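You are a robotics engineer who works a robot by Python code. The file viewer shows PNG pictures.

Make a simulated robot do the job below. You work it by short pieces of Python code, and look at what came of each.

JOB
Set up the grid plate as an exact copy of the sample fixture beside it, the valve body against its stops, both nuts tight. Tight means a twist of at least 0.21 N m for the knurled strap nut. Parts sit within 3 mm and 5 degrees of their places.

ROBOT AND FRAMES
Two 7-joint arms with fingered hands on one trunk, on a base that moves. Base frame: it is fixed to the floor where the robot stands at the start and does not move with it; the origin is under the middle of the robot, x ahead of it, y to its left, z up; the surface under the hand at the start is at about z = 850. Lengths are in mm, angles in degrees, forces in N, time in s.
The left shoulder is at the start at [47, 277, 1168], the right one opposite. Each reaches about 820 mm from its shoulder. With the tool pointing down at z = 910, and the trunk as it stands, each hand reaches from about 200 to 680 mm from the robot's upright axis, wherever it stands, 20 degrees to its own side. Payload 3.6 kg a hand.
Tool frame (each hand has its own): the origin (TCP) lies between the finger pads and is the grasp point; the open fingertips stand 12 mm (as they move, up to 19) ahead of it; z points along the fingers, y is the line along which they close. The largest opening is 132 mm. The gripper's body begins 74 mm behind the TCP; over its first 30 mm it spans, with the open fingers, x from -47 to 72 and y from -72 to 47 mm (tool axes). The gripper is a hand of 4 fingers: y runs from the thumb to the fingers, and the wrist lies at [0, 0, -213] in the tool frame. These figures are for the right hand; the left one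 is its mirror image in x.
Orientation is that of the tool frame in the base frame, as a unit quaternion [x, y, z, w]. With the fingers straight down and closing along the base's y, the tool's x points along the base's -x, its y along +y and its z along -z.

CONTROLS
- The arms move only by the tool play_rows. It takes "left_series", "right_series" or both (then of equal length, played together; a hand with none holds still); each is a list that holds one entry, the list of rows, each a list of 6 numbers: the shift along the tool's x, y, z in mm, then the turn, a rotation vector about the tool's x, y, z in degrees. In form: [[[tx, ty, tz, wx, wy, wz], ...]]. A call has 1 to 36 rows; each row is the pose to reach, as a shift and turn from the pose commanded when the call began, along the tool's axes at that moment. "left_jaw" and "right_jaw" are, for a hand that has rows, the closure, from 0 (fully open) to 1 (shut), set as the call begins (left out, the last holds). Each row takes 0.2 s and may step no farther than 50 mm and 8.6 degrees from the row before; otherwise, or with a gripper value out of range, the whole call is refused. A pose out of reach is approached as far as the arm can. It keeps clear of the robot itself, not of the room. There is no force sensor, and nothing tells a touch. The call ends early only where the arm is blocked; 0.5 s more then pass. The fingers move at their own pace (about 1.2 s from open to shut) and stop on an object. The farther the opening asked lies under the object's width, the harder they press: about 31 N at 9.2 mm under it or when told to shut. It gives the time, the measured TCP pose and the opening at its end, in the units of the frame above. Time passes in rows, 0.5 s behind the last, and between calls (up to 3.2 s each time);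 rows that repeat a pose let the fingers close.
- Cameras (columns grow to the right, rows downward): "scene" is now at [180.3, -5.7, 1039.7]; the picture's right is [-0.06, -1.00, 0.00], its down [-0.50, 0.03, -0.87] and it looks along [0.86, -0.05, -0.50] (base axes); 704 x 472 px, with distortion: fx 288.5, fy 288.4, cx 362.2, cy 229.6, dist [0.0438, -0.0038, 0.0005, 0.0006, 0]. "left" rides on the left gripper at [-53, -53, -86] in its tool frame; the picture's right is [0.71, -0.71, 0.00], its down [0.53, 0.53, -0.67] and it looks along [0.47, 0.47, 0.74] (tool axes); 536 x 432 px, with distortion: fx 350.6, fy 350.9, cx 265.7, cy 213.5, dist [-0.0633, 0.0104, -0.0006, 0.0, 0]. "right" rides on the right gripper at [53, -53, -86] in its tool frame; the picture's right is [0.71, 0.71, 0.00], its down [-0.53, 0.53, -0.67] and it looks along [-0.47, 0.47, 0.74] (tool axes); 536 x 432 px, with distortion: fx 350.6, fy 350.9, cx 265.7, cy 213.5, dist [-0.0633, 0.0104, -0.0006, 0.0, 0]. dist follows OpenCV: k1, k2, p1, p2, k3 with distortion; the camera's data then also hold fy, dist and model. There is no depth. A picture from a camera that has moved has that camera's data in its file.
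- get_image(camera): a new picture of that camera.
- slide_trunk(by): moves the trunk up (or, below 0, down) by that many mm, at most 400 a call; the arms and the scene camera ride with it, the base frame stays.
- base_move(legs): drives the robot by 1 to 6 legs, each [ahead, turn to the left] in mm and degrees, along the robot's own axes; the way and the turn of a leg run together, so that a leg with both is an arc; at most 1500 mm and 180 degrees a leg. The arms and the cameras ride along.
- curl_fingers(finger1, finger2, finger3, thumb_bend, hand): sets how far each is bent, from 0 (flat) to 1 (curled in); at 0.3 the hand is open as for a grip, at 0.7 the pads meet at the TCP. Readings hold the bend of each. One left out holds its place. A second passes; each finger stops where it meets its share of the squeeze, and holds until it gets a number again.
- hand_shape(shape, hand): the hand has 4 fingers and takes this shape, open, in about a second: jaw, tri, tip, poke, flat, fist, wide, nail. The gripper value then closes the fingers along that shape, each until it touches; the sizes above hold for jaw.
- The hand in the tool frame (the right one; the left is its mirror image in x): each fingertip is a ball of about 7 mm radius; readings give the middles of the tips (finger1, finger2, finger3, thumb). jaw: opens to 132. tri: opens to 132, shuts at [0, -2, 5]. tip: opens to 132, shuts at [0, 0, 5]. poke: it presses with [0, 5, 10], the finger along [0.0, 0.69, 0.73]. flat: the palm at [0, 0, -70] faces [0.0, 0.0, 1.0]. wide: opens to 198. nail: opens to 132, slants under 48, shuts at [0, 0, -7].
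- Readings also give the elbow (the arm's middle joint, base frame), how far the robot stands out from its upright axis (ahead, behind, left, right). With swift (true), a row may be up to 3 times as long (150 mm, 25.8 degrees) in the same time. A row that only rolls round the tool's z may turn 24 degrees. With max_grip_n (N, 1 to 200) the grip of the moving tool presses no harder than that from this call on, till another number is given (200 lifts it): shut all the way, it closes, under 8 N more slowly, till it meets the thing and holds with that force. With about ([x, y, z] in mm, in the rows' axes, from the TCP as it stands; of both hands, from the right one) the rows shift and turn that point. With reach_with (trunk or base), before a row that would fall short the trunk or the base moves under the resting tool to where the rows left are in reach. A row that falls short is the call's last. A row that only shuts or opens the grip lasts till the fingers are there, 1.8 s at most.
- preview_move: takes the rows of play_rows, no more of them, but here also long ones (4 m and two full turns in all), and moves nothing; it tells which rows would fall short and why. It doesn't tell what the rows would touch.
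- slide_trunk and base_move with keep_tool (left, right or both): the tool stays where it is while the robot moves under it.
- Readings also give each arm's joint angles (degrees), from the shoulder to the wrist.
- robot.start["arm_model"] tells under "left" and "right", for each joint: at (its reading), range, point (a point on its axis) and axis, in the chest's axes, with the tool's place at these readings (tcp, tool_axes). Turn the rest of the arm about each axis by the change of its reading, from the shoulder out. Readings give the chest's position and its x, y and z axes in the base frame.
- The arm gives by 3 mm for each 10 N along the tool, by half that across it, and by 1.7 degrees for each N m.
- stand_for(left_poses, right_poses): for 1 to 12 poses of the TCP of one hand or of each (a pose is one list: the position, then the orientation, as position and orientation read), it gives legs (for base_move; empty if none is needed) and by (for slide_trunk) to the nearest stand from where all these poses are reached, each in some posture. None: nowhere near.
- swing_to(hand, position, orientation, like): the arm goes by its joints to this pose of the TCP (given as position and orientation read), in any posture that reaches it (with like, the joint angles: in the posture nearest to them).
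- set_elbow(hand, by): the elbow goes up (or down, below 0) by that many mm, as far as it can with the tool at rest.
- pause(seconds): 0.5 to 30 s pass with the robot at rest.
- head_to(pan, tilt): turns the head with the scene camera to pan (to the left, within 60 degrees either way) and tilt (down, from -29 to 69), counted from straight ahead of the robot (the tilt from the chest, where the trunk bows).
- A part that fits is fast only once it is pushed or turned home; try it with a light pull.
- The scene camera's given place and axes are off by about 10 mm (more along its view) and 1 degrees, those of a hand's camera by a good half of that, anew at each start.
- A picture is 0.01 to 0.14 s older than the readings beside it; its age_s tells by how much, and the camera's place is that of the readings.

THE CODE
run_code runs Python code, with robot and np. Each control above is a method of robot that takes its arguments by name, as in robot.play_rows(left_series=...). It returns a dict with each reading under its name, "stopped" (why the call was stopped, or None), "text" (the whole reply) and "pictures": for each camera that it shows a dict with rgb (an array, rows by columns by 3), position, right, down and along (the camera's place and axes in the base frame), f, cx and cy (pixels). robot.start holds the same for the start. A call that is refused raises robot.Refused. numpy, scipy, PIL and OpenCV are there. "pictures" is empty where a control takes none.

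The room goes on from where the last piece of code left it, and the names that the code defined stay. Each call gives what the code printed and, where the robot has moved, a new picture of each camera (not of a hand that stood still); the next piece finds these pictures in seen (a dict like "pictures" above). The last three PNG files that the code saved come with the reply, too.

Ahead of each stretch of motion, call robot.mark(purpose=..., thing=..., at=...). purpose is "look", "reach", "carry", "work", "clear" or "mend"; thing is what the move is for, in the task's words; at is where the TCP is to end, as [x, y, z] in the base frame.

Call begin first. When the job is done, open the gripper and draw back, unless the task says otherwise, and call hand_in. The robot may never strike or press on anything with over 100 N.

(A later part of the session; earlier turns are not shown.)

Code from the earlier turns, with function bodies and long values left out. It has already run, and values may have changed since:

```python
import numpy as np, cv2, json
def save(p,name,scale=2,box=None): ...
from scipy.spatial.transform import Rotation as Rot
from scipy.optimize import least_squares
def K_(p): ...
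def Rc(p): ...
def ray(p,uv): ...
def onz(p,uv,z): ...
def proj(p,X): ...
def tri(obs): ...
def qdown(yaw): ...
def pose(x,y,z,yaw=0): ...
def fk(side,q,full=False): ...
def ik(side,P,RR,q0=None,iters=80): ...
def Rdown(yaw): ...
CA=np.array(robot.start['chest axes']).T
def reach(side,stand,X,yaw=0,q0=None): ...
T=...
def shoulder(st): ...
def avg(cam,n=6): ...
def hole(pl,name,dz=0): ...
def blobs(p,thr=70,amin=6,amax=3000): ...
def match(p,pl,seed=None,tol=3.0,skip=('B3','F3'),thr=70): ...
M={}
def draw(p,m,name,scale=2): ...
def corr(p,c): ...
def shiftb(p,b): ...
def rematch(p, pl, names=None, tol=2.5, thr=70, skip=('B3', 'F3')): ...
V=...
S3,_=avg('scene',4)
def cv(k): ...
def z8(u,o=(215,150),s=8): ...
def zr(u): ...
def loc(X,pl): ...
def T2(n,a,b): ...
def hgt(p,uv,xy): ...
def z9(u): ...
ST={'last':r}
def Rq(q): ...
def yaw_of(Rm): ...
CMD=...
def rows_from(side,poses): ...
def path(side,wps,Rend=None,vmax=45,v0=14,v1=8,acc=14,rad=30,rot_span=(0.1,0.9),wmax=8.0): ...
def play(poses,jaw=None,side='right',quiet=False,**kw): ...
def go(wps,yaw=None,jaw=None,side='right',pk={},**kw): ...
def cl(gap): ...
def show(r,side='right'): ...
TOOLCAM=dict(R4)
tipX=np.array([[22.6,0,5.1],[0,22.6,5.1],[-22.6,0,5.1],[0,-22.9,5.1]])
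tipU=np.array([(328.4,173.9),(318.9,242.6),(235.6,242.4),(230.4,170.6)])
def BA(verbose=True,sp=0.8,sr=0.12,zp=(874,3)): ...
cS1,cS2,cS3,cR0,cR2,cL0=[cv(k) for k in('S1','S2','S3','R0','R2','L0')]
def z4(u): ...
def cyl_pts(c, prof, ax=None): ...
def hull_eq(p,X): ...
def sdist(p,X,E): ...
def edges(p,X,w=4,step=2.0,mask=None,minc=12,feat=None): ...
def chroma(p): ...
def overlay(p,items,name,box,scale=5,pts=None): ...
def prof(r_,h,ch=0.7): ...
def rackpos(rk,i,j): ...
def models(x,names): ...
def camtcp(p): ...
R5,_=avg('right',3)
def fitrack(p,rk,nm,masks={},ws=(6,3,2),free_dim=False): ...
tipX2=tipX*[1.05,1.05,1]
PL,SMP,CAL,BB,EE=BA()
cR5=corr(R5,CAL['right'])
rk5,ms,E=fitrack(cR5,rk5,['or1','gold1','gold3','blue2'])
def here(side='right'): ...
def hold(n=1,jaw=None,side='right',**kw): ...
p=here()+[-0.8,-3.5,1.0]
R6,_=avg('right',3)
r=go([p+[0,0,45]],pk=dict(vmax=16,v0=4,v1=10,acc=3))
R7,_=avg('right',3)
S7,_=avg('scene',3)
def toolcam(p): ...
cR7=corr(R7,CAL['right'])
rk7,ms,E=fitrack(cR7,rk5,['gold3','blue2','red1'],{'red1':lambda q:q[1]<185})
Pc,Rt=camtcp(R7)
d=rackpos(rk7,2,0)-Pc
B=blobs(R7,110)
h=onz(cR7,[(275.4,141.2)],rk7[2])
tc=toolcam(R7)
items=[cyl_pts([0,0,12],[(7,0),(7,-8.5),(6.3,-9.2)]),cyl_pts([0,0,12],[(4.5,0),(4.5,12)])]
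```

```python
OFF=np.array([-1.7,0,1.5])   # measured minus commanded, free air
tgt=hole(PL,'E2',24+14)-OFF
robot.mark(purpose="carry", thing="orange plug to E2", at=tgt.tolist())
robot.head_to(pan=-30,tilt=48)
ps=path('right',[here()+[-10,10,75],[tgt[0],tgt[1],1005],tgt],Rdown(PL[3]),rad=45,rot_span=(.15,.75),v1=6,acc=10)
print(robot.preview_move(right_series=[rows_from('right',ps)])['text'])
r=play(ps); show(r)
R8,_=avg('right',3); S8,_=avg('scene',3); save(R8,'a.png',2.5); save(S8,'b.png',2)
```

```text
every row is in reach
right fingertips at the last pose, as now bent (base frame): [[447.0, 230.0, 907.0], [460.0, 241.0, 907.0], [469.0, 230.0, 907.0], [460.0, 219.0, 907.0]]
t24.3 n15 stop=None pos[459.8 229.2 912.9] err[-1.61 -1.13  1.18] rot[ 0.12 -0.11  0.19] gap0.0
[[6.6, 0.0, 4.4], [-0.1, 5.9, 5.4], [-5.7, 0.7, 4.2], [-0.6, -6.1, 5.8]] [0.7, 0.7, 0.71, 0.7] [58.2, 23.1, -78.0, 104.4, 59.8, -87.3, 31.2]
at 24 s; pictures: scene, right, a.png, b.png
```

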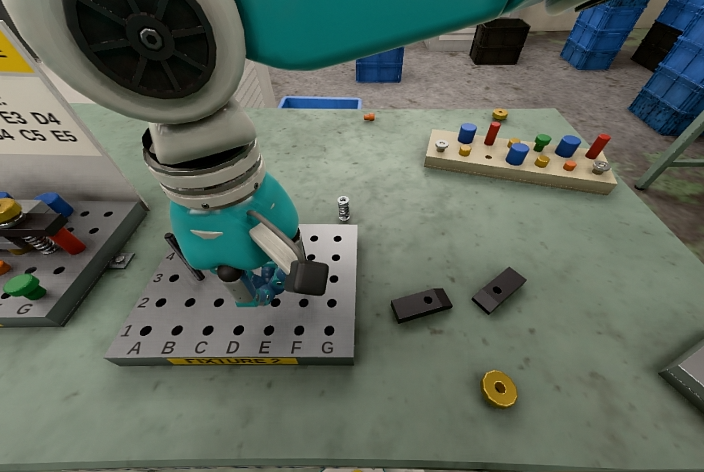

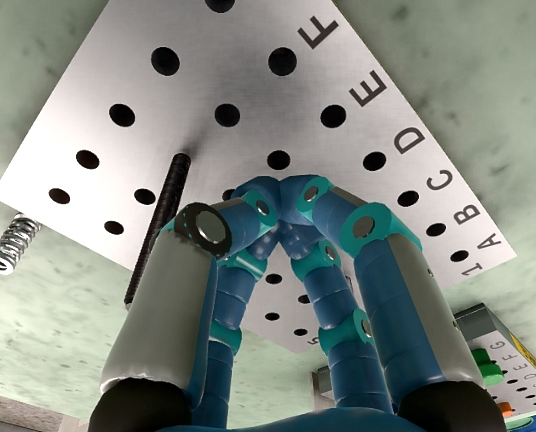

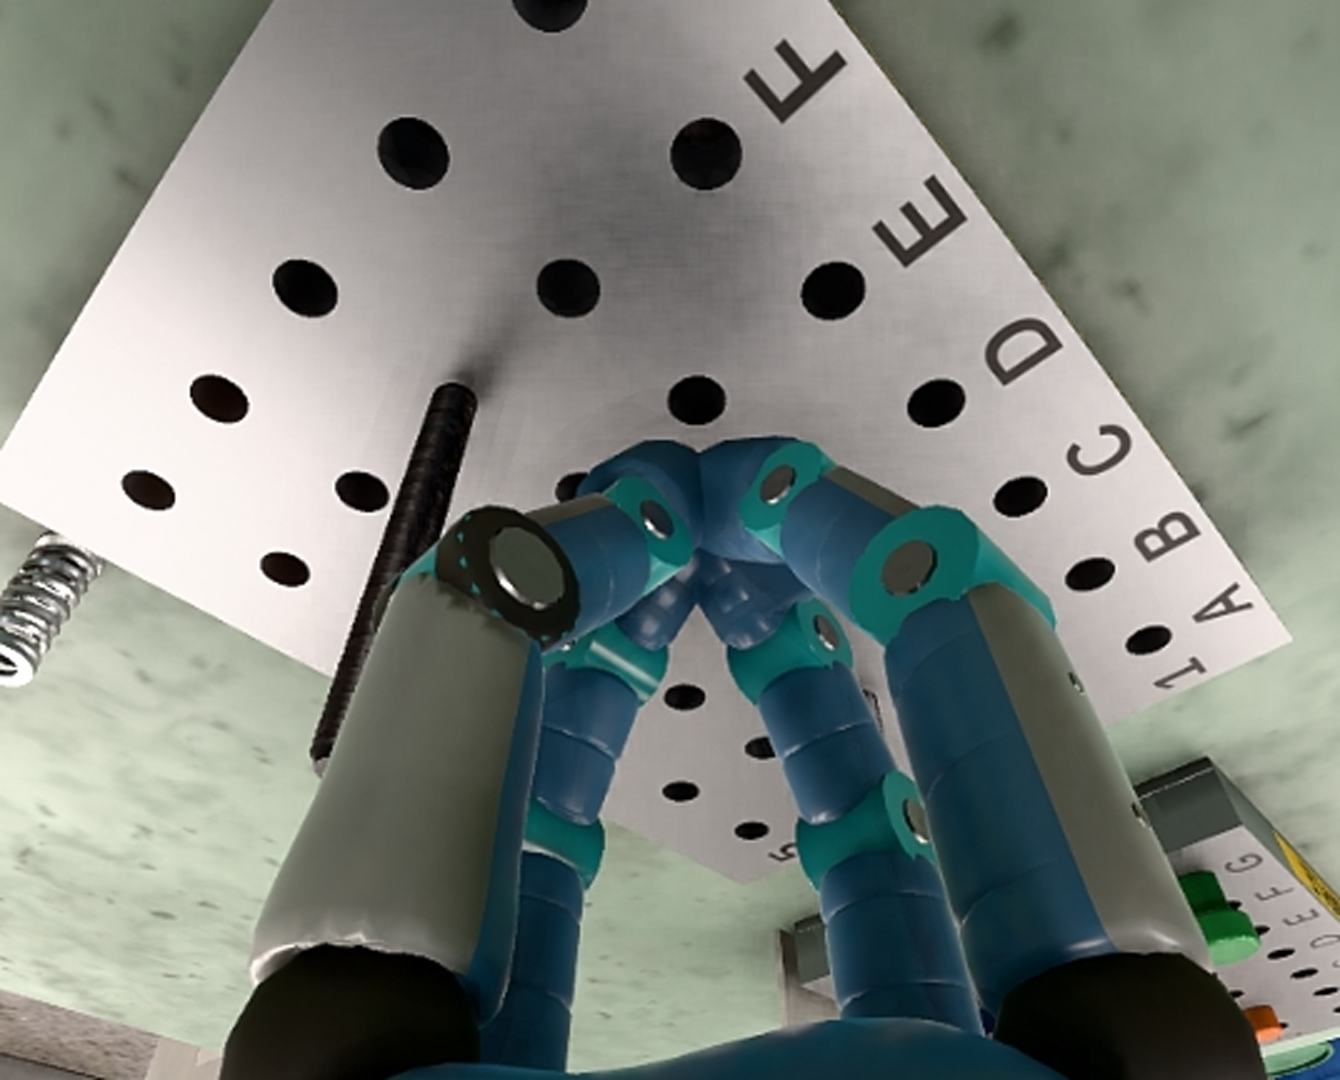

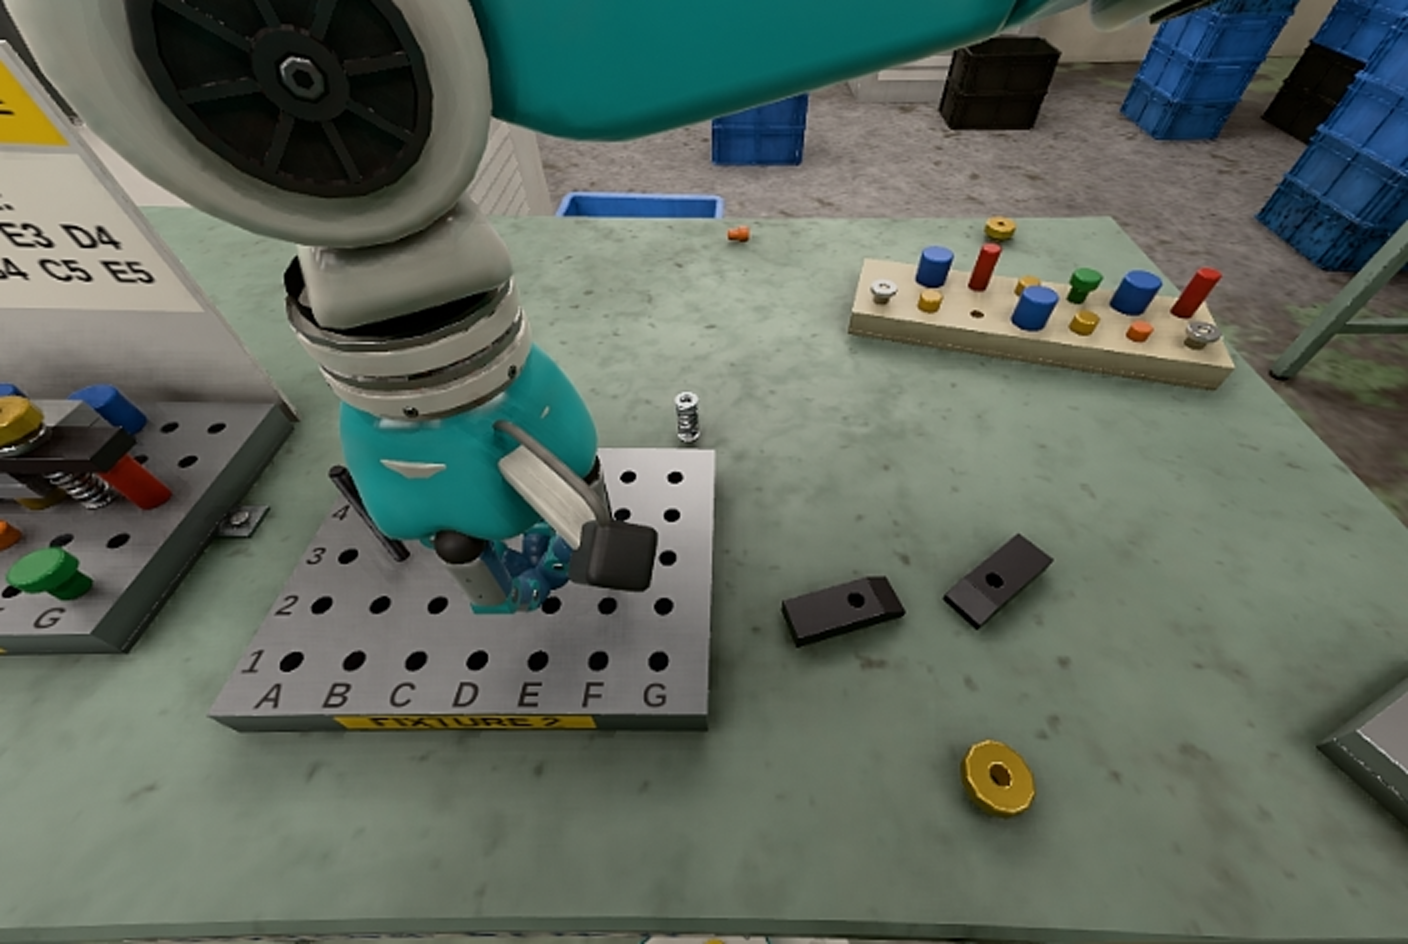

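```python
def addview(key,cam,p,tol=6,thr=60,skip=('B3','F3')):
    q=corr(p,CAL[cam]); m=match(q,PL,None,tol,skip,thr)
    m=rematch(q,PL,m,tol=1.0,thr=thr,skip=skip); M[key]=m; V[key]=(cam,p,1); return m
print(len(addview('R8','right',R8)),len(addview('S8','scene',S8)))
PL,SMP,CAL,BB,EE=BA()
cS8=cv('S8')
save(S8,'a.png',30,(355,105,385,130))
print(onz(cS8,[(365,117),(371,117),(374,117)],858), onz(cS8,[(300,108),(500,108)],851))
```

```text
17 16
S1 28 rms 0.06 [-0.19  0.1   0.11  0.03  0.    0.06]
R0 18 rms 0.05 [-0.44 -0.16  0.07 -0.02 -0.03 -0.04]
L0 13 rms 0.04 [-0.1   0.12  0.09 -0.01 -0.01 -0.01]
S2 40 rms 0.06 [-0.02 -0.21  0.9   0.03  0.04 -0.03]
R2 42 rms 0.06 [-0.33 -0.37 -0.51 -0.09  0.02 -0.  ]
S3 11 rms 0.03 [ 0.11  0.01 -0.41 -0.04 -0.04 -0.  ]
R8 17 rms 0.05 [0.25 0.01 0.2  0.1  0.01 0.04]
S8 16 rms 0.05 [ 0.18  0.1  -0.59 -0.02 -0.   -0.03]
tips [ 1.06 -0.15 -0.07 -0.83 -0.   -0.96 -0.61  2.05]
plate [489.39 260.58 875.16   0.84  30.  ] [0.66 0.79 1.   0.17] 
sample [524.99 571.08 875.16   0.79  30.  ] 
 {'scene': array([ 4.19, -0.27,  2.77, -0.17, -0.29, -0.45]), 'right': array([ -5.25,  -4.51, -11.97,  -0.35,   0.22,  -0.27]), 'left': array([-2.58,  2.97,  7.01, -0.13, -0.13, -0.13])} 
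sd right [0.37 0.32 1.14 0.08 0.13 0.14] base [ 1.75 -0.33  0.02]
[[902.61 142.34 858.  ]
 [902.97 129.6  858.  ]
 [903.14 123.23 858.  ]] [[ 952.24  290.06  851.  ]
 [ 961.36 -158.59  851.  ]]
at 24 s; pictures: a.png
```

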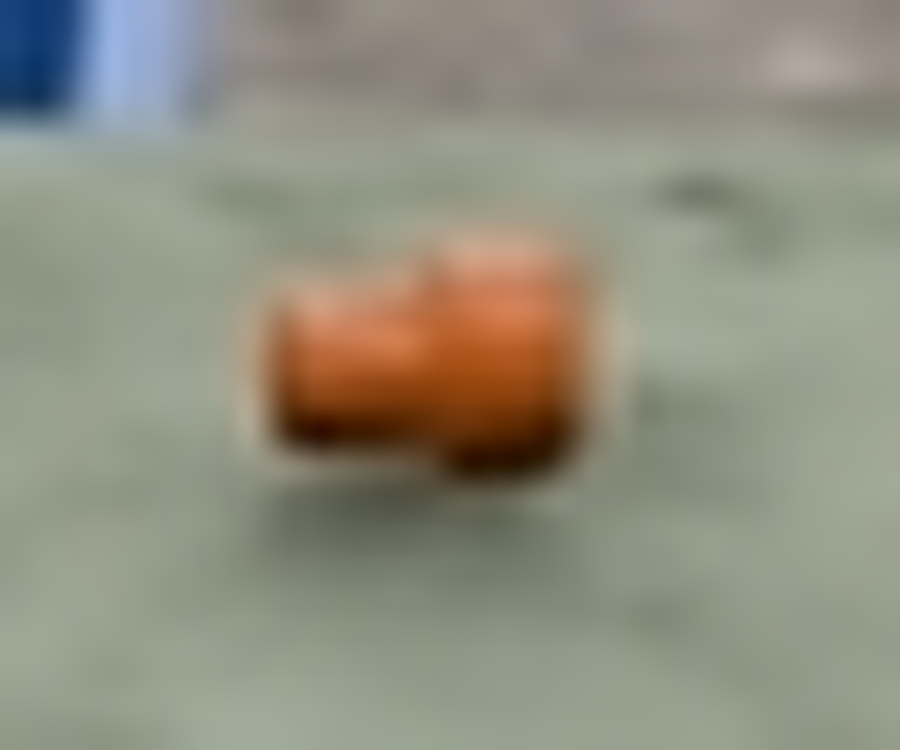

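```python
def oc(p,box):
    im=p['rgb'][box[1]:box[3],box[0]:box[2]].astype(float); w=np.clip(im[...,0]-im[...,1]-20,0,None); yy,xx=np.mgrid[box[1]:box[3],box[0]:box[2]]
    return (w*xx).sum()/w.sum(),(w*yy).sum()/w.sum()
S9,_=avg('scene',3)
print(oc(S8,(340,100,400,140)),oc(S9,(340,100,400,140)))
def Rtilt(s_az,th):
    # hand pointing down, tilted by th toward azimuth s_az; tool x on the lower side
    s=np.array([np.cos(np.radians(s_az)),np.sin(np.radians(s_az)),0]); up=np.array([0,0,1.])
    z=-up*np.cos(np.radians(th))+s*np.sin(np.radians(th)); x=-s*np.cos(np.radians(th))-up*np.sin(np.radians(th))
    return np.stack([x,np.cross(z,x),z],1)
def reach2(X,RR,dz=0,q0=None,fwd=0):
    r=ST['last']; C=np.array(r['chest axes']).T; c=np.array(r['chest position'])+[0,0,dz]+C[:,0]*fwd
    return ik('right',C.T@(np.array(X)-c),C.T@RR,q0 if q0 is not None else r['right_joint angles'])
for dz,fw in ((0,0),(-100,0),(-150,0),(-180,0),(-100,40),(0,60)):
    print(dz,fw,reach2([903,128,862],Rtilt(90,35),dz,fwd=fw),reach2([903,128,930],Rtilt(90,35),dz,fwd=fw)[1])
for az in (90,60,45):
    s=np.array([np.cos(np.radians(az)),np.sin(np.radians(az)),0])
    Rp=Rtilt(az+180,-55); print(az,Rp[:,2],Rp[:,0],reach2([430,171,890],Rp),reach2([430,171,890],Rp,-150))
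print(robot.stand_for(right_poses=[[903,128,862]+list(Rot.from_matrix(Rtilt(90,35)).as_quat())])['text'])
```

```text
(np.float64(369.15651531930604), np.float64(116.21705426356588)) (np.float64(369.1403184005924), np.float64(116.21103295075898))
0 0 (array([  52.53,   30.78,  -35.01,   21.18,   90.87,  -57.44, -170.  ]), np.float64(36.75359459097969)) 13.182785713684337
-100 0 (array([  61.78,   33.55,  -34.66,   16.66,   91.71,  -68.22, -170.  ]), np.float64(4.171445410761442)) 0.0220392180256268
-150 0 (array([  65.74,   43.6 ,  -61.71,   30.2 ,  115.88,  -65.34, -161.88]), np.float64(0.05835645062564324)) 0.07165178171327181
-180 0 (array([  66.98,   47.1 ,  -61.3 ,   35.99,  114.65,  -66.45, -157.38]), np.float64(0.2562904429269828)) 0.035241435253428724
-100 40 (array([  57.72,   51.39,  -66.22,   48.57,  118.46,  -54.79, -157.37]), np.float64(0.08404861210382522)) 0.22932236282942584
0 60 (array([  48.96,   39.62,  -55.39,   33.04,  112.62,  -54.02, -170.  ]), np.float64(0.21731966911455675)) 0.07307957861764049
90 [ 0.    0.82 -0.57] [0.   0.57 0.82] (array([ -4.71,  38.65, -49.92, 123.88,  23.82, -34.77,  85.15]), np.float64(0.01787914547291693)) (array([ -25.87,  -21.  ,   -7.27,  142.  ,   22.14, -105.63,   18.89]), np.float64(25.136483744085606))
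60 [ 0.41  0.71 -0.57] [0.29 0.5  0.82] (array([-19.5 ,  22.68, -50.59, 125.03, -23.44, -44.16, 118.44]), np.float64(0.05672535873787458)) (array([-49.77, -21.  , -42.12, 142.  ,  -6.3 , -57.57,  50.86]), np.float64(33.39888234249729))
45 [ 0.58  0.58 -0.57] [0.41 0.41 0.82] (array([-20.91,  16.29, -55.43, 121.98, -43.64, -53.4 , 136.24]), np.float64(0.1403757637487492)) (array([-58.49, -21.  , -54.12, 142.  , -29.57, -47.84,  69.62]), np.float64(16.418258897720666))
legs: [[75.0, 0.0], [0.0, 15.0]]
by: -100.0
at 24 s; pictures: scene
```

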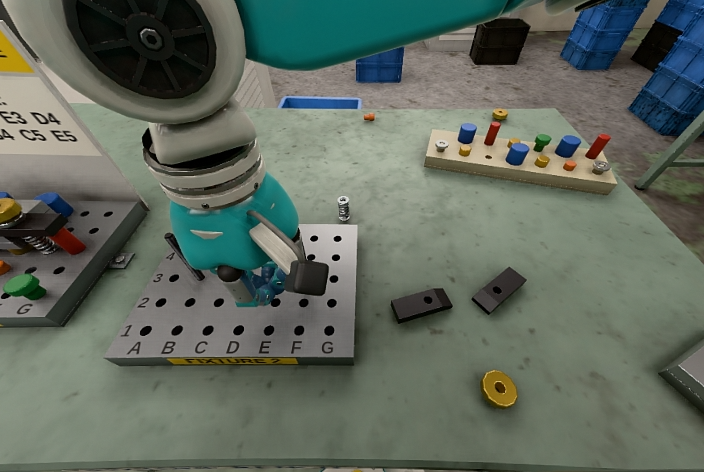

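```python
robot.mark(purpose="mend", thing="dropped orange plug", at=[700,128,980])
ps=path('right',[here()+[0,0,110],[700,128,1130]],Rdown(-90),rad=60,rot_span=(.25,1.0))
print(robot.preview_move(right_series=[rows_from('right',ps)])['text'])
r=play(ps,cl(40),max_grip_n=4)
r0=r
r=robot.slide_trunk(by=-150); ST['last']=r; print(r['stopped'],r['right_position'],r['right_orientation'],r['chest position'],r['chest axes'],r['left_position'])
CMD['right'][0]=CMD['right'][0]+[0,0,-150]
r=robot.curl_fingers(finger1=1.0,finger3=1.0,hand='right'); show(r); print(r['right_position'])
r=robot.head_to(pan=-30,tilt=25); ST['last']=r
R10,_=avg('right',3); S10,_=avg('scene',3)
u=proj(corr(S10,CAL['scene']),r['right_position']).astype(int); save(S10,'a.png',9,(u[0]-65,u[1]-90,u[0]+65,u[1]+30))
```

```text
every row is in reach
right fingertips at the last pose, as now bent (base frame): [[699.0, 134.0, 1126.0], [705.0, 128.0, 1126.0], [699.0, 122.0, 1126.0], [693.0, 128.0, 1125.0]]
t27.9 n15 stop=None pos[ 699.5  128.  1131.3] err[-0.5  0.   1.3] rot[-0.    0.16 -0.  ] gap39.4
None [698.2, 126.7, 982.6] [0.707, 0.707, 0.0, -0.001] [163.0, 101.0, 1147.2] [[0.8566, 0.5152, -0.029], [-0.5154, 0.8569, 0.0], [0.0249, 0.015, 0.9996]] [424.9, 523.4, 1147.9]
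[[17.6, -0.5, 3.7], [0.2, 26.3, 4.8], [-17.7, 0.0, 3.1], [0.4, -26.6, 4.7]] [0.64, 0.58, 0.64, 0.58] [64.1, 50.9, -41.5, 98.5, 80.6, -109.5, 85.3]
[697.2, 127.6, 981.1]
at 33 s; pictures: scene, right, left, a.png
```

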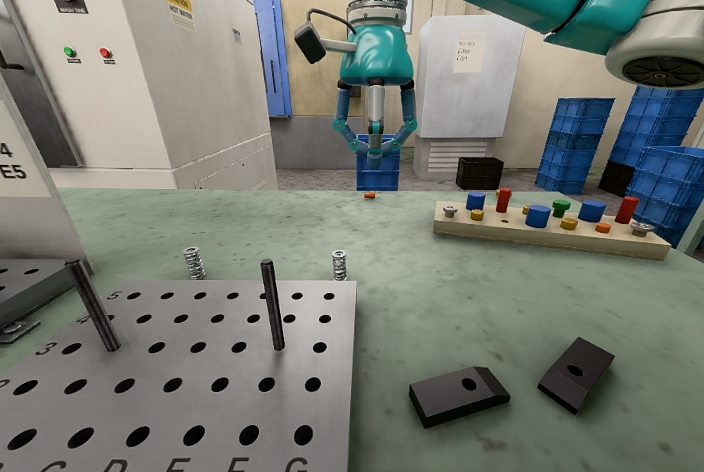

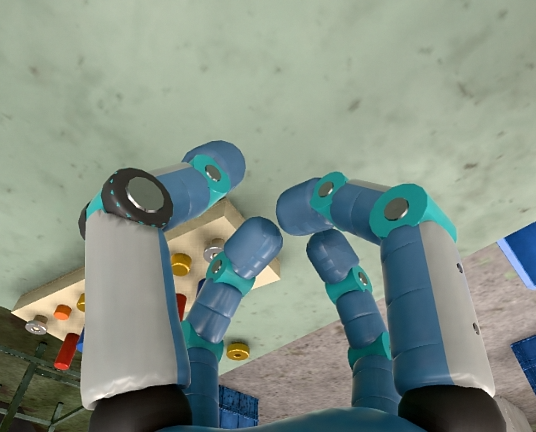

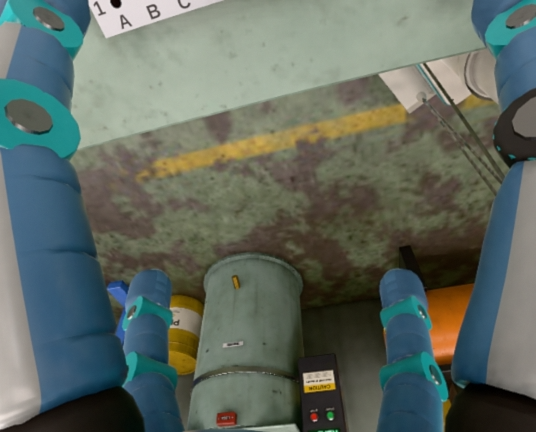

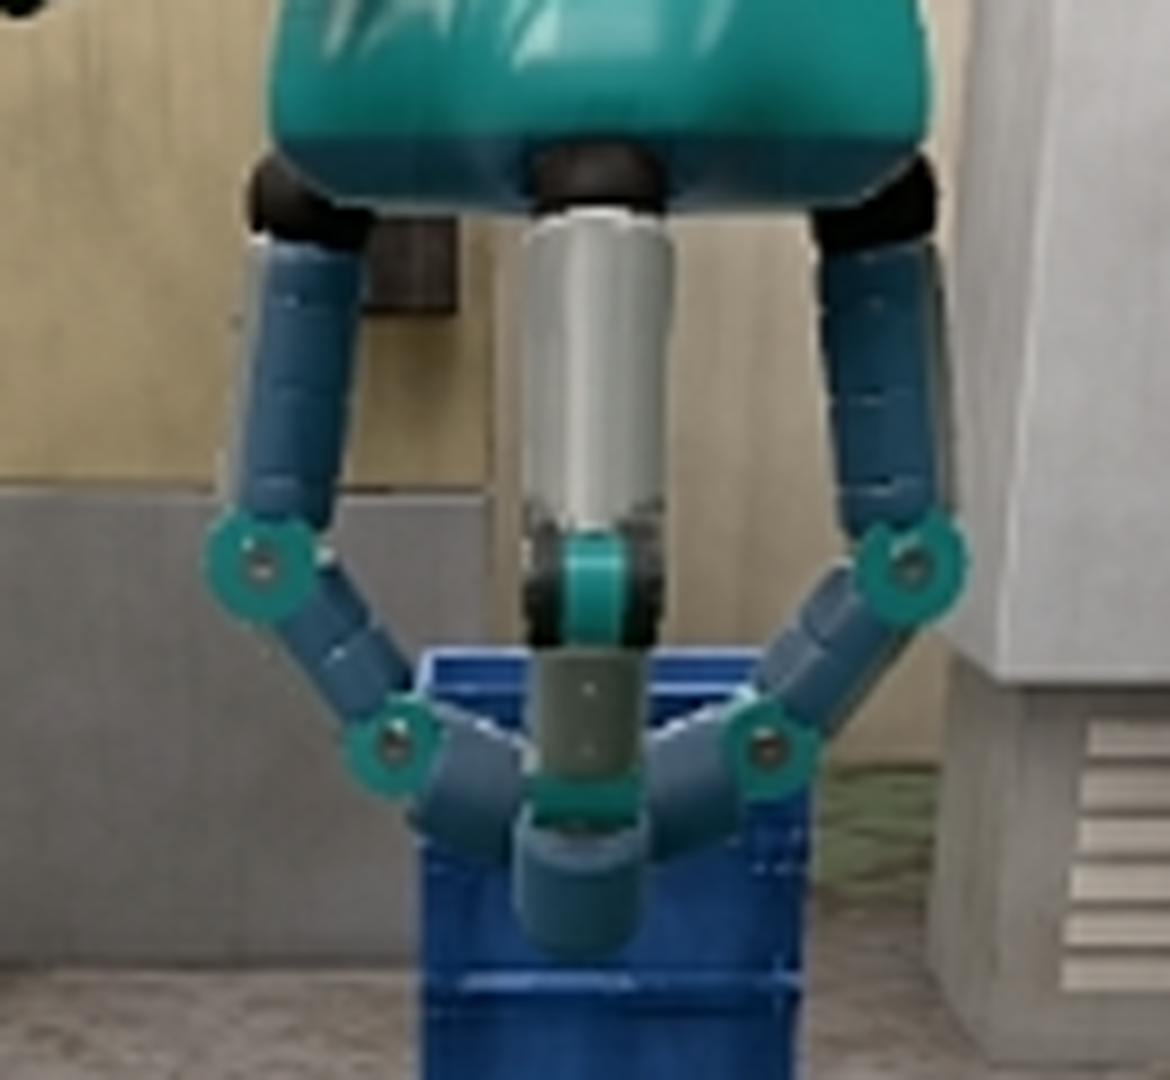

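```python
show(ST['last']); print(ST['last']['text'])
R10,_=avg('right',3); S10,_=avg('scene',3)
save(S10,'a.png',9,(u[0]-65,u[1]-90,u[0]+65,u[1]+30))
```

```text
[[7.8, 0.3, -3.6], [0.2, 26.3, 4.8], [-8.3, 0.3, -2.9], [-0.3, -26.5, 4.8]] [0.73, 0.58, 0.73, 0.58] [64.1, 50.9, -41.5, 98.5, 80.6, -109.5, 85.3]
time: 32.9
left_position: [423.9, 524.1, 1147.1]
left_orientation: [-0.267, 0.964, 0.0, -0.001]
left_finger_gap: 132.0
left_shape: jaw
left_bend: [0.3, 0.3, 0.3, 0.3]
left_fingertips: [[-73.3, -0.3, 4.9], [0.2, 72.6, 4.7], [72.2, -0.4, 4.8], [0.2, -73.4, 4.8]]
left_joint angles: [90.5, 56.7, -49.4, 95.0, -76.6, 115.0, -27.7]
left_elbow: [190.9, 630.8, 1231.0]
right_position: [697.2, 127.6, 981.0]
right_orientation: [0.707, 0.707, -0.001, -0.001]
right_finger_gap: 14.2
right_shape: fingers
right_bend: [0.73, 0.58, 0.73, 0.58]
right_fingertips: [[7.8, 0.3, -3.6], [0.2, 26.3, 4.8], [-8.3, 0.3, -2.9], [-0.3, -26.5, 4.8]]
right_joint angles: [64.1, 50.9, -41.5, 98.5, 80.6, -109.5, 85.3]
right_elbow: [648.3, -140.9, 1103.8]
trunk travel left (down, up): [-426.0, 250.0]
robot x, y, heading: [156.9, 96.3, 30.9]
stands out: [535.0, 257.0, 518.0, 535.0]
chest position: [164.2, 101.1, 1147.6]
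chest axes: [[0.8565, 0.5152, -0.0297], [-0.5154, 0.8569, 0.0], [0.0255, 0.0153, 0.9996]]
head pan, tilt: [-30.0, 25.0]
at 33 s; pictures: a.png
```

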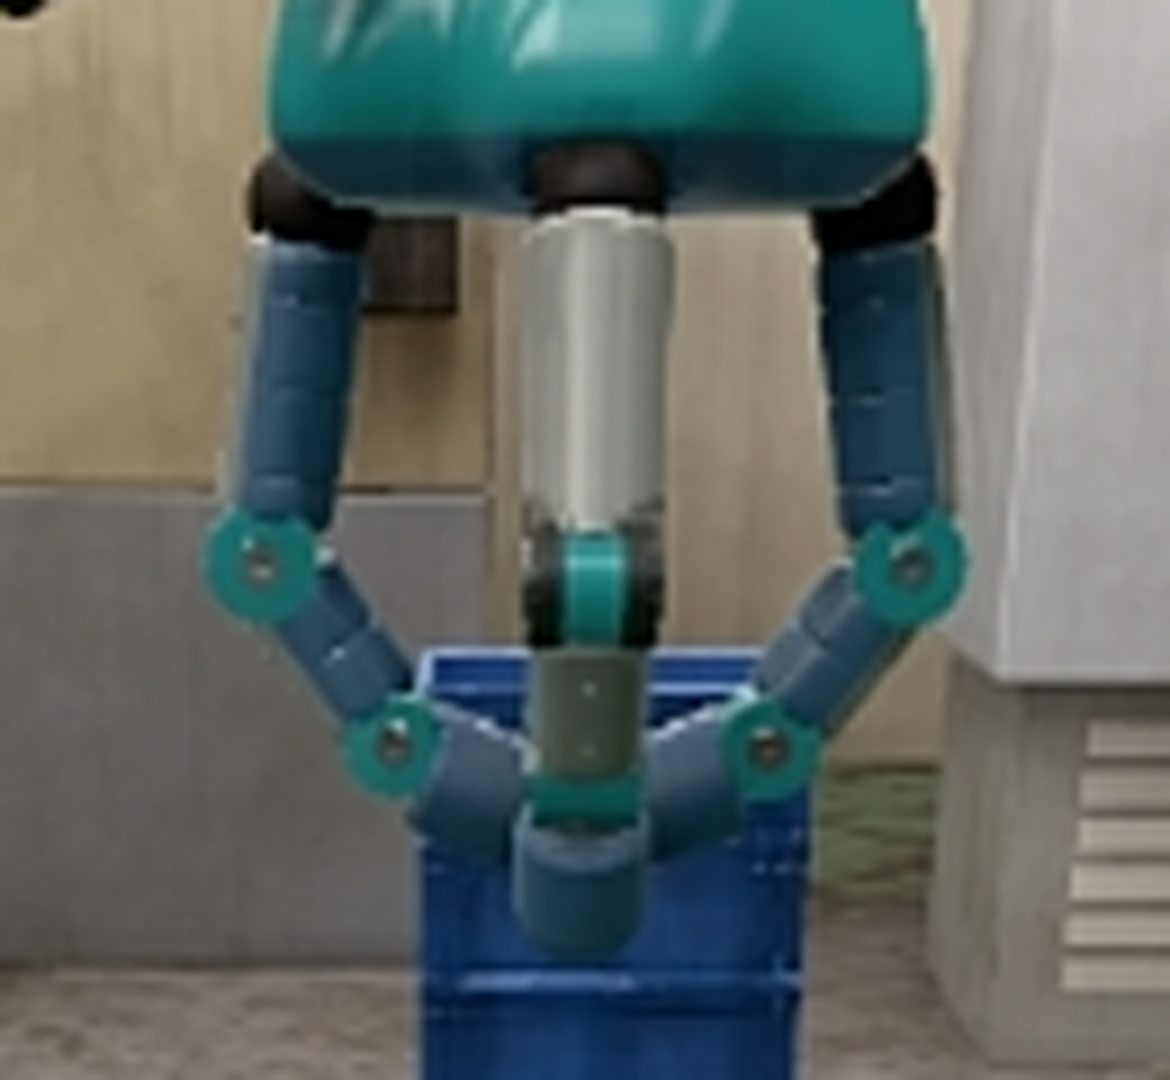

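```python
def finger_geo(p,pix,P,Rm):
    out=[]
    for uv in pix:
        d=ray(p,uv)[0]; o=p['position']; n=Rm[:,1]; t=((P-n*7)-o)@n/(d@n); out.append((o+t*d-P)@Rm)
    return np.array(out)
o_=(u[0]-65,u[1]-90); Pm=np.array(ST['last']['right_position']); Rm=Rq(ST['last']['right_orientation'])
print(finger_geo(corr(S10,CAL['scene']),[z8(a,o_,9) for a in [(262,563),(395,742),(912,566),(768,750),(312,185),(875,195)]],Pm,Rm))
r=robot.curl_fingers(finger1=0.6,hand='right'); show(r)
r=robot.curl_fingers(finger3=1.0,hand='right'); show(r); ST['last']=r
```

```text
[[ 43.77  -7.   -33.27]
 [ 26.68  -7.   -11.09]
 [-40.18  -7.   -33.42]
 [-23.    -7.   -10.47]
 [ 36.31  -7.   -76.33]
 [-32.22  -7.   -75.45]]
[[15.7, 0.0, 2.8], [0.2, 26.3, 4.8], [1.9, -0.2, -10.1], [-0.3, -26.5, 4.8]] [0.66, 0.58, 0.79, 0.58] [64.1, 50.9, -41.5, 98.5, 80.6, -109.5, 85.3]
[[22.3, 0.7, 4.8], [0.2, 26.3, 4.8], [9.2, -0.8, -16.4], [-0.3, -26.5, 4.8]] [0.61, 0.58, 0.85, 0.58] [64.1, 50.9, -41.5, 98.5, 80.6, -109.5, 85.3]
at 36 s; pictures: scene, right
```

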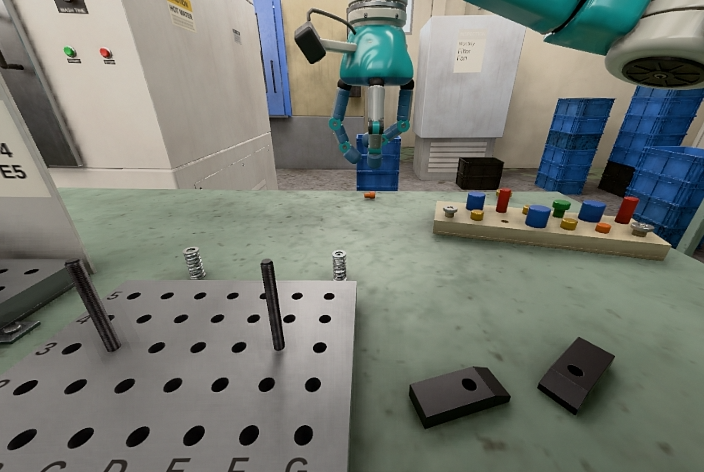

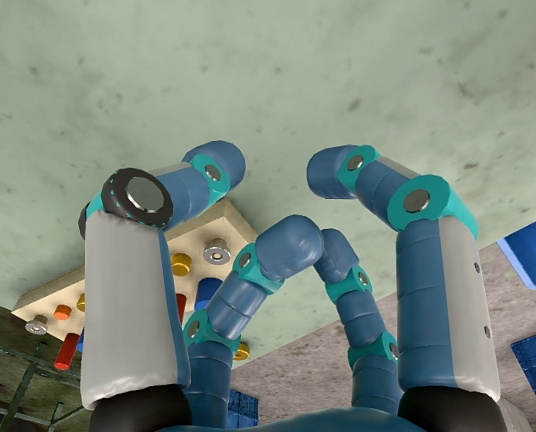

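```python
Rp=Rtilt(270,-38); pc=np.array([903,128,858+48]); tgt=pc-Rp[:,2]*5-OFF
ps=path('right',[tgt+[-25,-10,35],tgt],Rp,rot_span=(0,.9),vmax=35)
pv=robot.preview_move(right_series=[rows_from('right',ps+[(tgt-[0,0,48],Rp)])]); print(pv['text'])
robot.mark(purpose="mend", thing="dropped orange plug", at=tgt.tolist())
if 'every row' in pv['text']:
    r=play(ps); show(r)
    r=robot.curl_fingers(finger1=1.0,hand='right'); show(r)
```

```text
every row is in reach
right fingertips at the last pose, as now bent (base frame): [[903.0, 145.0, 871.0], [930.0, 128.0, 858.0], [903.0, 121.0, 881.0], [877.0, 128.0, 858.0]]
t37.6 n8 stop=None pos[903.4 124.1 911.5] err[-1.3  -0.82  3.06] rot[ 0.05 -0.05 -0.1 ] gap20.3
[[23.1, 0.1, 5.1], [0.2, 26.3, 4.8], [16.8, 0.4, -33.0], [-0.3, -26.5, 4.8]] [0.6, 0.58, 0.96, 0.58] [59.0, 45.4, -29.0, 43.6, 89.7, -76.0, 27.5]
[[15.4, 0.2, 2.9], [0.2, 26.3, 4.8], [17.7, -0.4, -37.4], [-0.3, -26.5, 4.8]] [0.66, 0.58, 0.99, 0.58] [59.0, 45.5, -29.1, 43.8, 89.7, -75.9, 27.7]
at 39 s; pictures: scene, right
```

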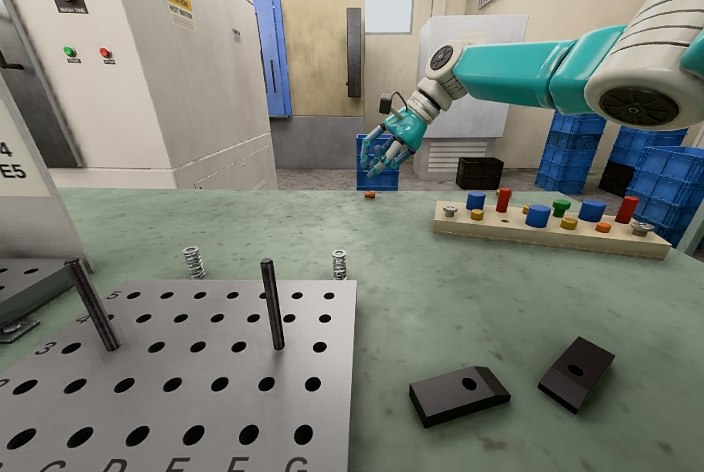

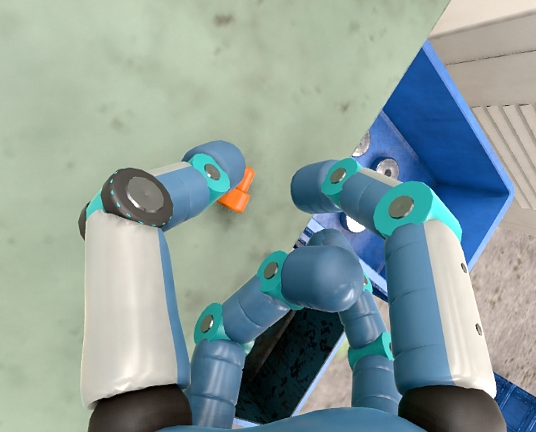

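```python
R11,_=avg('right',3); S11,_=avg('scene',3); cR11=corr(R11,CAL['right'])
tc=toolcam(R11)
for uv in [(209,322),(272,270),(402,207),(342,175)]:
    d=ray(tc,uv)[0];o=tc['position']; print(o+d*(-7.5-o[1])/d[1])
def axR(az,el):
    a=np.array([np.cos(np.radians(az))*np.cos(np.radians(el)),np.sin(np.radians(az))*np.cos(np.radians(el)),np.sin(np.radians(el))])
    b=np.cross([0.3,0.1,1],a);b/=np.linalg.norm(b); return np.stack([b,np.cross(a,b),a],1)
def plug(c,az,el=0,rs=4.75,L=12):
    A=axR(az,el); return [cyl_pts(c,[(6.8,-5),(7.5,-4.3),(7.5,5)],A),cyl_pts(c,[(rs,5),(rs,5+L)],A)]
X,e=tri([(cR11,(234,200)),(corr(S11,CAL['scene']),(371.3,195.2))]); print(X,e)
c0=onz(cR11,(234,200),858.5); print(c0,onz(cR11,(248.5,171),858.5))
overlay(cR11,plug(c0,80),'a.png',(200,150,280,230),13)
```

```text
[-24.14  -7.5  -34.16]
[  3.25  -7.5  -28.91]
[ 43.22  -7.5  -33.86]
[ 31.41  -7.5  -10.44]
[907.57 127.07 855.1 ] [2.5, 2.5]
[905.93 124.3  858.5 ] [903.46 140.12 858.5 ]
at 39 s; pictures: a.png
```

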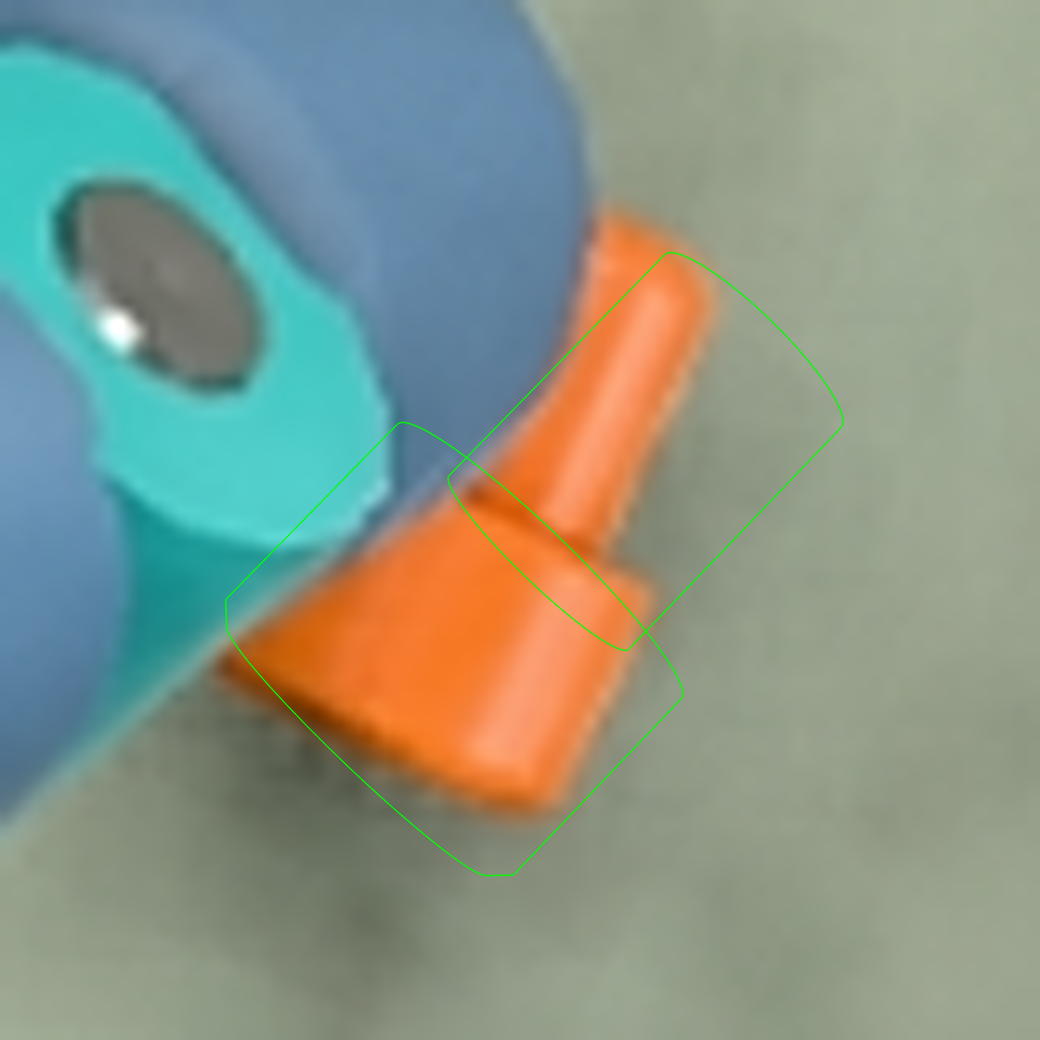

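```python
def union_sd(p,parts,E): return np.min([sdist(p,X,E) for X in parts],0)
def union_edges(p,parts,w,feat,mask=None,step=1.0,minc=12):
    out=[]
    for i,X in enumerate(parts):
        oth=[hull_eq(p,Y)[1] for j,Y in enumerate(parts) if j!=i]
        mk=lambda q:(mask is None or mask(q)) and all((eq[:,:2]@q+eq[:,2]).max()>1.5 for eq in oth)
        out.append(edges(p,X,w,step=step,feat=feat,mask=mk,minc=minc))
    return np.concatenate(out)
im=R11['rgb'].astype(int); fing=cv2.dilate((im[...,2]>im[...,0]+10).astype(np.uint8),np.ones((7,7),np.uint8))
mk=lambda q:not fing[int(round(q[1])),int(round(q[0]))]
x=np.array([905.5,125,98,4.75,12]); md=lambda x:plug([x[0],x[1],858.5],x[2],0,x[3],x[4])
for w in (4,3,2):
    E=union_edges(cR11,md(x),w,chroma(R11),mk)
    s=least_squares(lambda x:union_sd(cR11,md(x),E),x,loss='soft_l1',f_scale=.3); x=s.x; print(x,np.median(np.abs(s.fun)))
overlay(cR11,md(x),'a.png',(200,150,280,230),13,E); xplug=x
Pc,Rt=camtcp(R11); print(Pc-here())
for th in (45,50):
    Rp=Rtilt(x[2]+180,-th); tgt=np.array([x[0],x[1],858.5])-Rp[:,2]*5-(Pc-here())
    print(th,robot.preview_move(right_series=[rows_from('right',[(tgt,Rp)])])['text'],reach2(tgt,Rp))
    Rq_=Rtilt(90,90-th); print(reach2(hole(PL,'G1',20),Rq_,150),reach2(hole(PL,'G1',20),Rq_,0))
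```

```text
[904.28 124.6  100.07   4.97  11.66] 0.12053985228408237
[904.26 124.64 100.9    5.11  11.52] 0.14056945231941853
[904.27 124.6  100.21   5.    11.55] 0.1369315135591762
[-2.23 -0.4   1.88]
45 right hand would fall short: row 1 (row 1: the arm is stretched; short by 15.0 mm and 4.0 degrees; the last pose is in reach with the trunk moved by -50.0 mm; with reach_with the robot looks for a place from which the rows are in reach)
right fingertips at the last pose, as now bent (base frame): [[904.0, 134.0, 870.0], [932.0, 130.0, 858.0], [908.0, 108.0, 900.0], [880.0, 120.0, 858.0]] (array([ 62.91,  38.48, -30.66,  19.  , 100.01, -79.02,  -0.89]), np.float64(17.474409166509066))
(array([ 15.92,  46.13, -67.42, 129.36,  11.96, -47.06, -65.24]), np.float64(0.05860410806178357)) (array([ -14.12,  -21.  ,  -10.93,  142.  ,    6.16, -113.  , -153.25]), np.float64(38.67458199086692))
50 right hand would fall short: row 1 (row 1: the arm is stretched; short by 17.0 mm and 5.0 degrees; the last pose is in reach with the trunk moved by -100.0 mm; with reach_with the robot looks for a place from which the rows are in reach)
right fingertips at the last pose, as now bent (base frame): [[904.0, 133.0, 871.0], [932.0, 130.0, 858.0], [909.0, 105.0, 899.0], [880.0, 120.0, 858.0]] (array([ 61.03,  38.61, -27.45,  19.  , 102.78, -79.64,  -3.37]), np.float64(21.43074683074773))
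(array([ 19.48,  44.76, -68.52, 130.16,  15.41, -54.49, -64.61]), np.float64(0.04272144892051486)) (array([ -12.89,  -21.  ,  -18.33,  142.  ,    2.33, -113.  , -144.91]), np.float64(32.149544182237356))
at 39 s; pictures: scene, a.png
```

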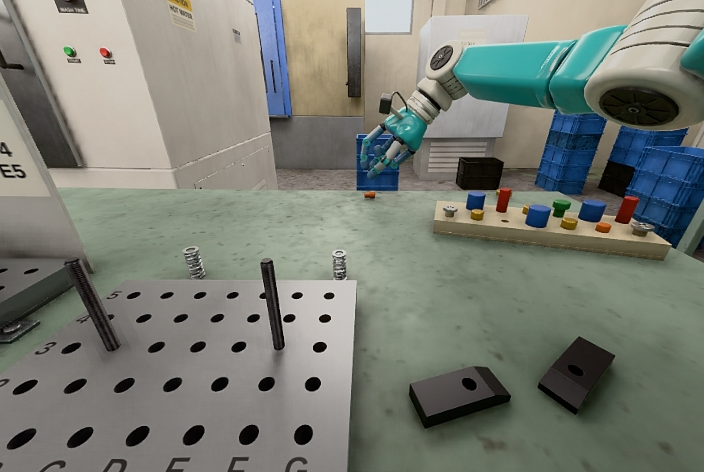

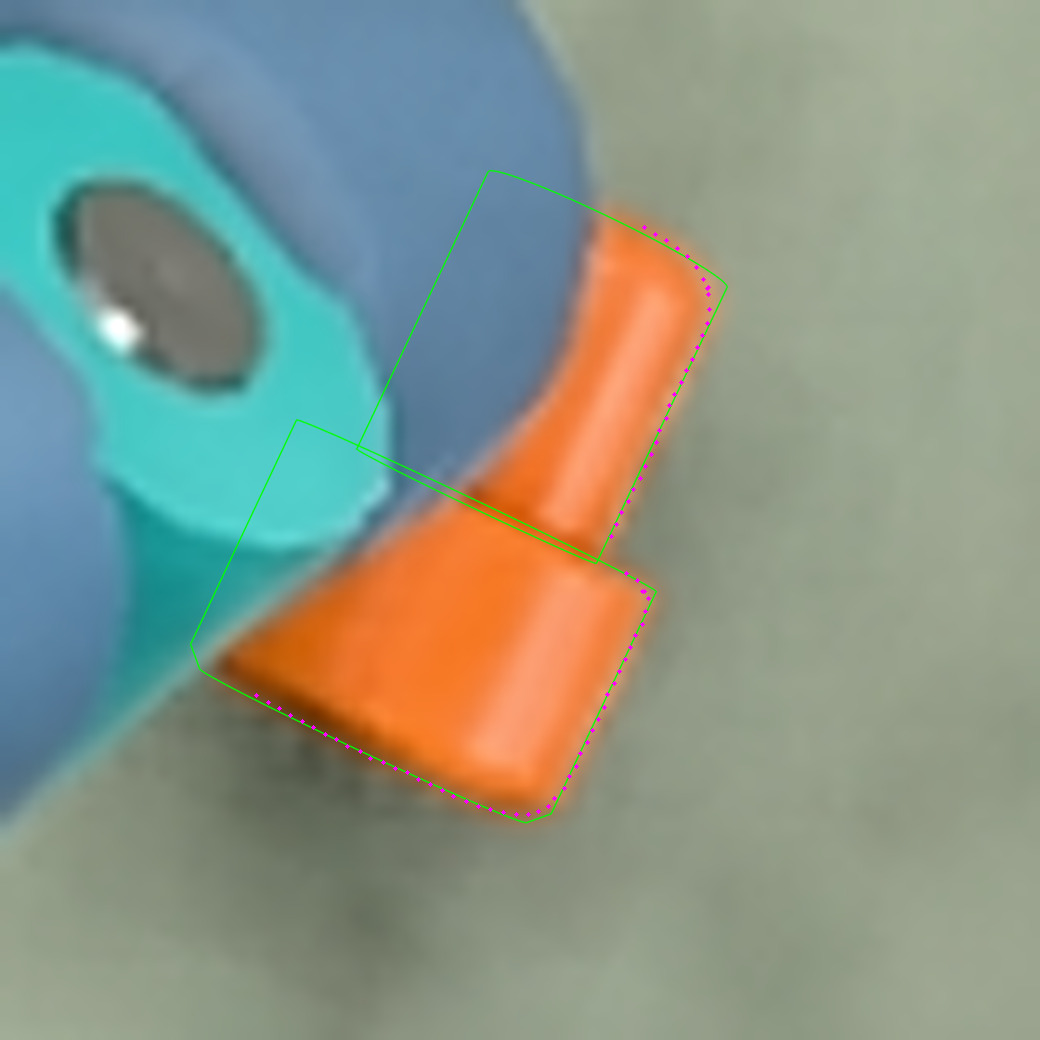

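```python
T['nut2']=(917,-147,868); T['vb']=(408,-200,868); T['nut1']=(389,15,866); T['strap1']=(470,60,862)
for h in (31,37):
  for dz in (100,150,250):
    st=(157,96.3,h,dz); print(h,dz,{k:round(min(reach('right',st,X,yaw=30,q0=q0)[1] for q0 in (None,[0,40,-50,130,30,-80,-30],[-50,40,0,135,30,-75,-70])),0) for k,X in T.items()})
Rp=Rtilt(xplug[2]+180,-48); X=np.array([xplug[0],xplug[1],858.5])-Rp[:,2]*5
for h in (35,37,39): 
    Rz=Rot.from_euler('z',h,degrees=True).as_matrix(); c=np.array([157,96.3,0])+Rz@np.array([7.1,0,1147.8]); C=Rz@CA
    print(h,ik('right',C.T@(X-c),C.T@Rp,ST['last']['right_joint angles']))
print(robot.stand_for(right_poses=[list(X)+list(Rot.from_matrix(Rp).as_quat())])['text'])
```

```text
31 100 {'rackR': np.float64(0.0), 'rackL': np.float64(0.0), 'A3': np.float64(0.0), 'B3hi': np.float64(0.0), 'nut2': np.float64(2.0), 'vb': np.float64(38.0), 'nut1': np.float64(9.0), 'G1': np.float64(0.0), 'spr': np.float64(0.0), 'strap1': np.float64(0.0)}
31 150 {'rackR': np.float64(0.0), 'rackL': np.float64(0.0), 'A3': np.float64(0.0), 'B3hi': np.float64(0.0), 'nut2': np.float64(19.0), 'vb': np.float64(0.0), 'nut1': np.float64(0.0), 'G1': np.float64(0.0), 'spr': np.float64(0.0), 'strap1': np.float64(0.0)}
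31 250 {'rackR': np.float64(0.0), 'rackL': np.float64(0.0), 'A3': np.float64(0.0), 'B3hi': np.float64(0.0), 'nut2': np.float64(58.0), 'vb': np.float64(0.0), 'nut1': np.float64(0.0), 'G1': np.float64(0.0), 'spr': np.float64(18.0), 'strap1': np.float64(0.0)}
37 100 {'rackR': np.float64(0.0), 'rackL': np.float64(0.0), 'A3': np.float64(0.0), 'B3hi': np.float64(0.0), 'nut2': np.float64(0.0), 'vb': np.float64(39.0), 'nut1': np.float64(31.0), 'G1': np.float64(0.0), 'spr': np.float64(0.0), 'strap1': np.float64(0.0)}
37 150 {'rackR': np.float64(0.0), 'rackL': np.float64(0.0), 'A3': np.float64(0.0), 'B3hi': np.float64(0.0), 'nut2': np.float64(0.0), 'vb': np.float64(0.0), 'nut1': np.float64(0.0), 'G1': np.float64(0.0), 'spr': np.float64(0.0), 'strap1': np.float64(0.0)}
37 250 {'rackR': np.float64(0.0), 'rackL': np.float64(0.0), 'A3': np.float64(0.0), 'B3hi': np.float64(0.0), 'nut2': np.float64(47.0), 'vb': np.float64(0.0), 'nut1': np.float64(0.0), 'G1': np.float64(0.0), 'spr': np.float64(0.0), 'strap1': np.float64(0.0)}
35 (array([ 62.59,  40.76, -24.74,  10.84,  99.87, -81.26,  -7.47]), np.float64(1.1082110039653335))
37 (array([ 53.45,  46.06, -21.53,  27.04, 100.2 , -80.  ,   0.64]), np.float64(0.06322269542296638))
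39 (array([ 48.  ,  49.68, -19.92,  34.63, 101.66, -79.02,   4.07]), np.float64(0.017896276050942125))
legs: [[75.0, 0.0], [0.0, 30.0]]
by: 0.0
at 39 s; pictures: scene
```

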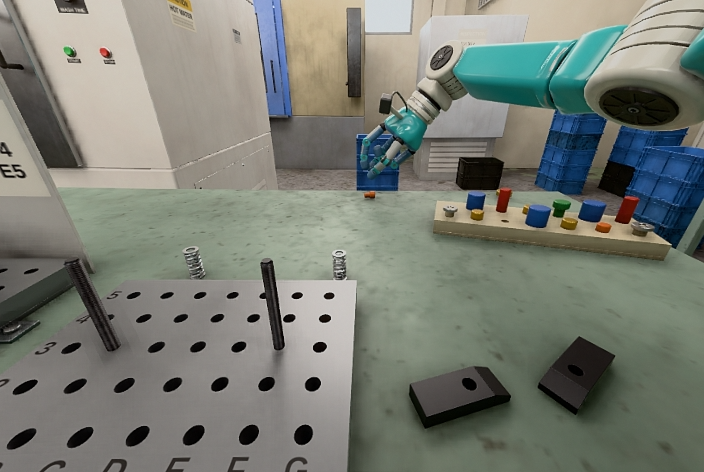

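```python
robot.mark(purpose="mend", thing="dropped orange plug", at=X.tolist())
r=robot.base_move(legs=[[0,7]],keep_tool='right'); ST['last']=r
print(r['stopped'],r['robot x, y, heading'],r['right_position'],yaw_of(Rq(r['right_orientation'])),yaw_of(CMD['right'][1])); show(r)
R12,_=avg('right',2); Pc,Rt=camtcp(R12); print(Pc,np.degrees(Rot.from_matrix(Rt@CMD['right'][1].T).as_rotvec()))
```

```text
None [160.7, 90.2, 37.8] [903.0, 123.6, 909.1] [ 29.6   29.86 -86.47] [ 29.75  29.75 -86.39]
[[-4.6, -0.3, -10.6], [0.2, 26.3, 4.8], [16.6, 0.4, -38.5], [-0.3, -26.5, 4.8]] [0.8, 0.58, 1.0, 0.58] [45.7, 56.6, -23.2, 60.3, 91.9, -74.3, 35.7]
[903.12 123.38 910.67] [-0.14  0.01 -0.17]
at 41 s; pictures: scene, left
```

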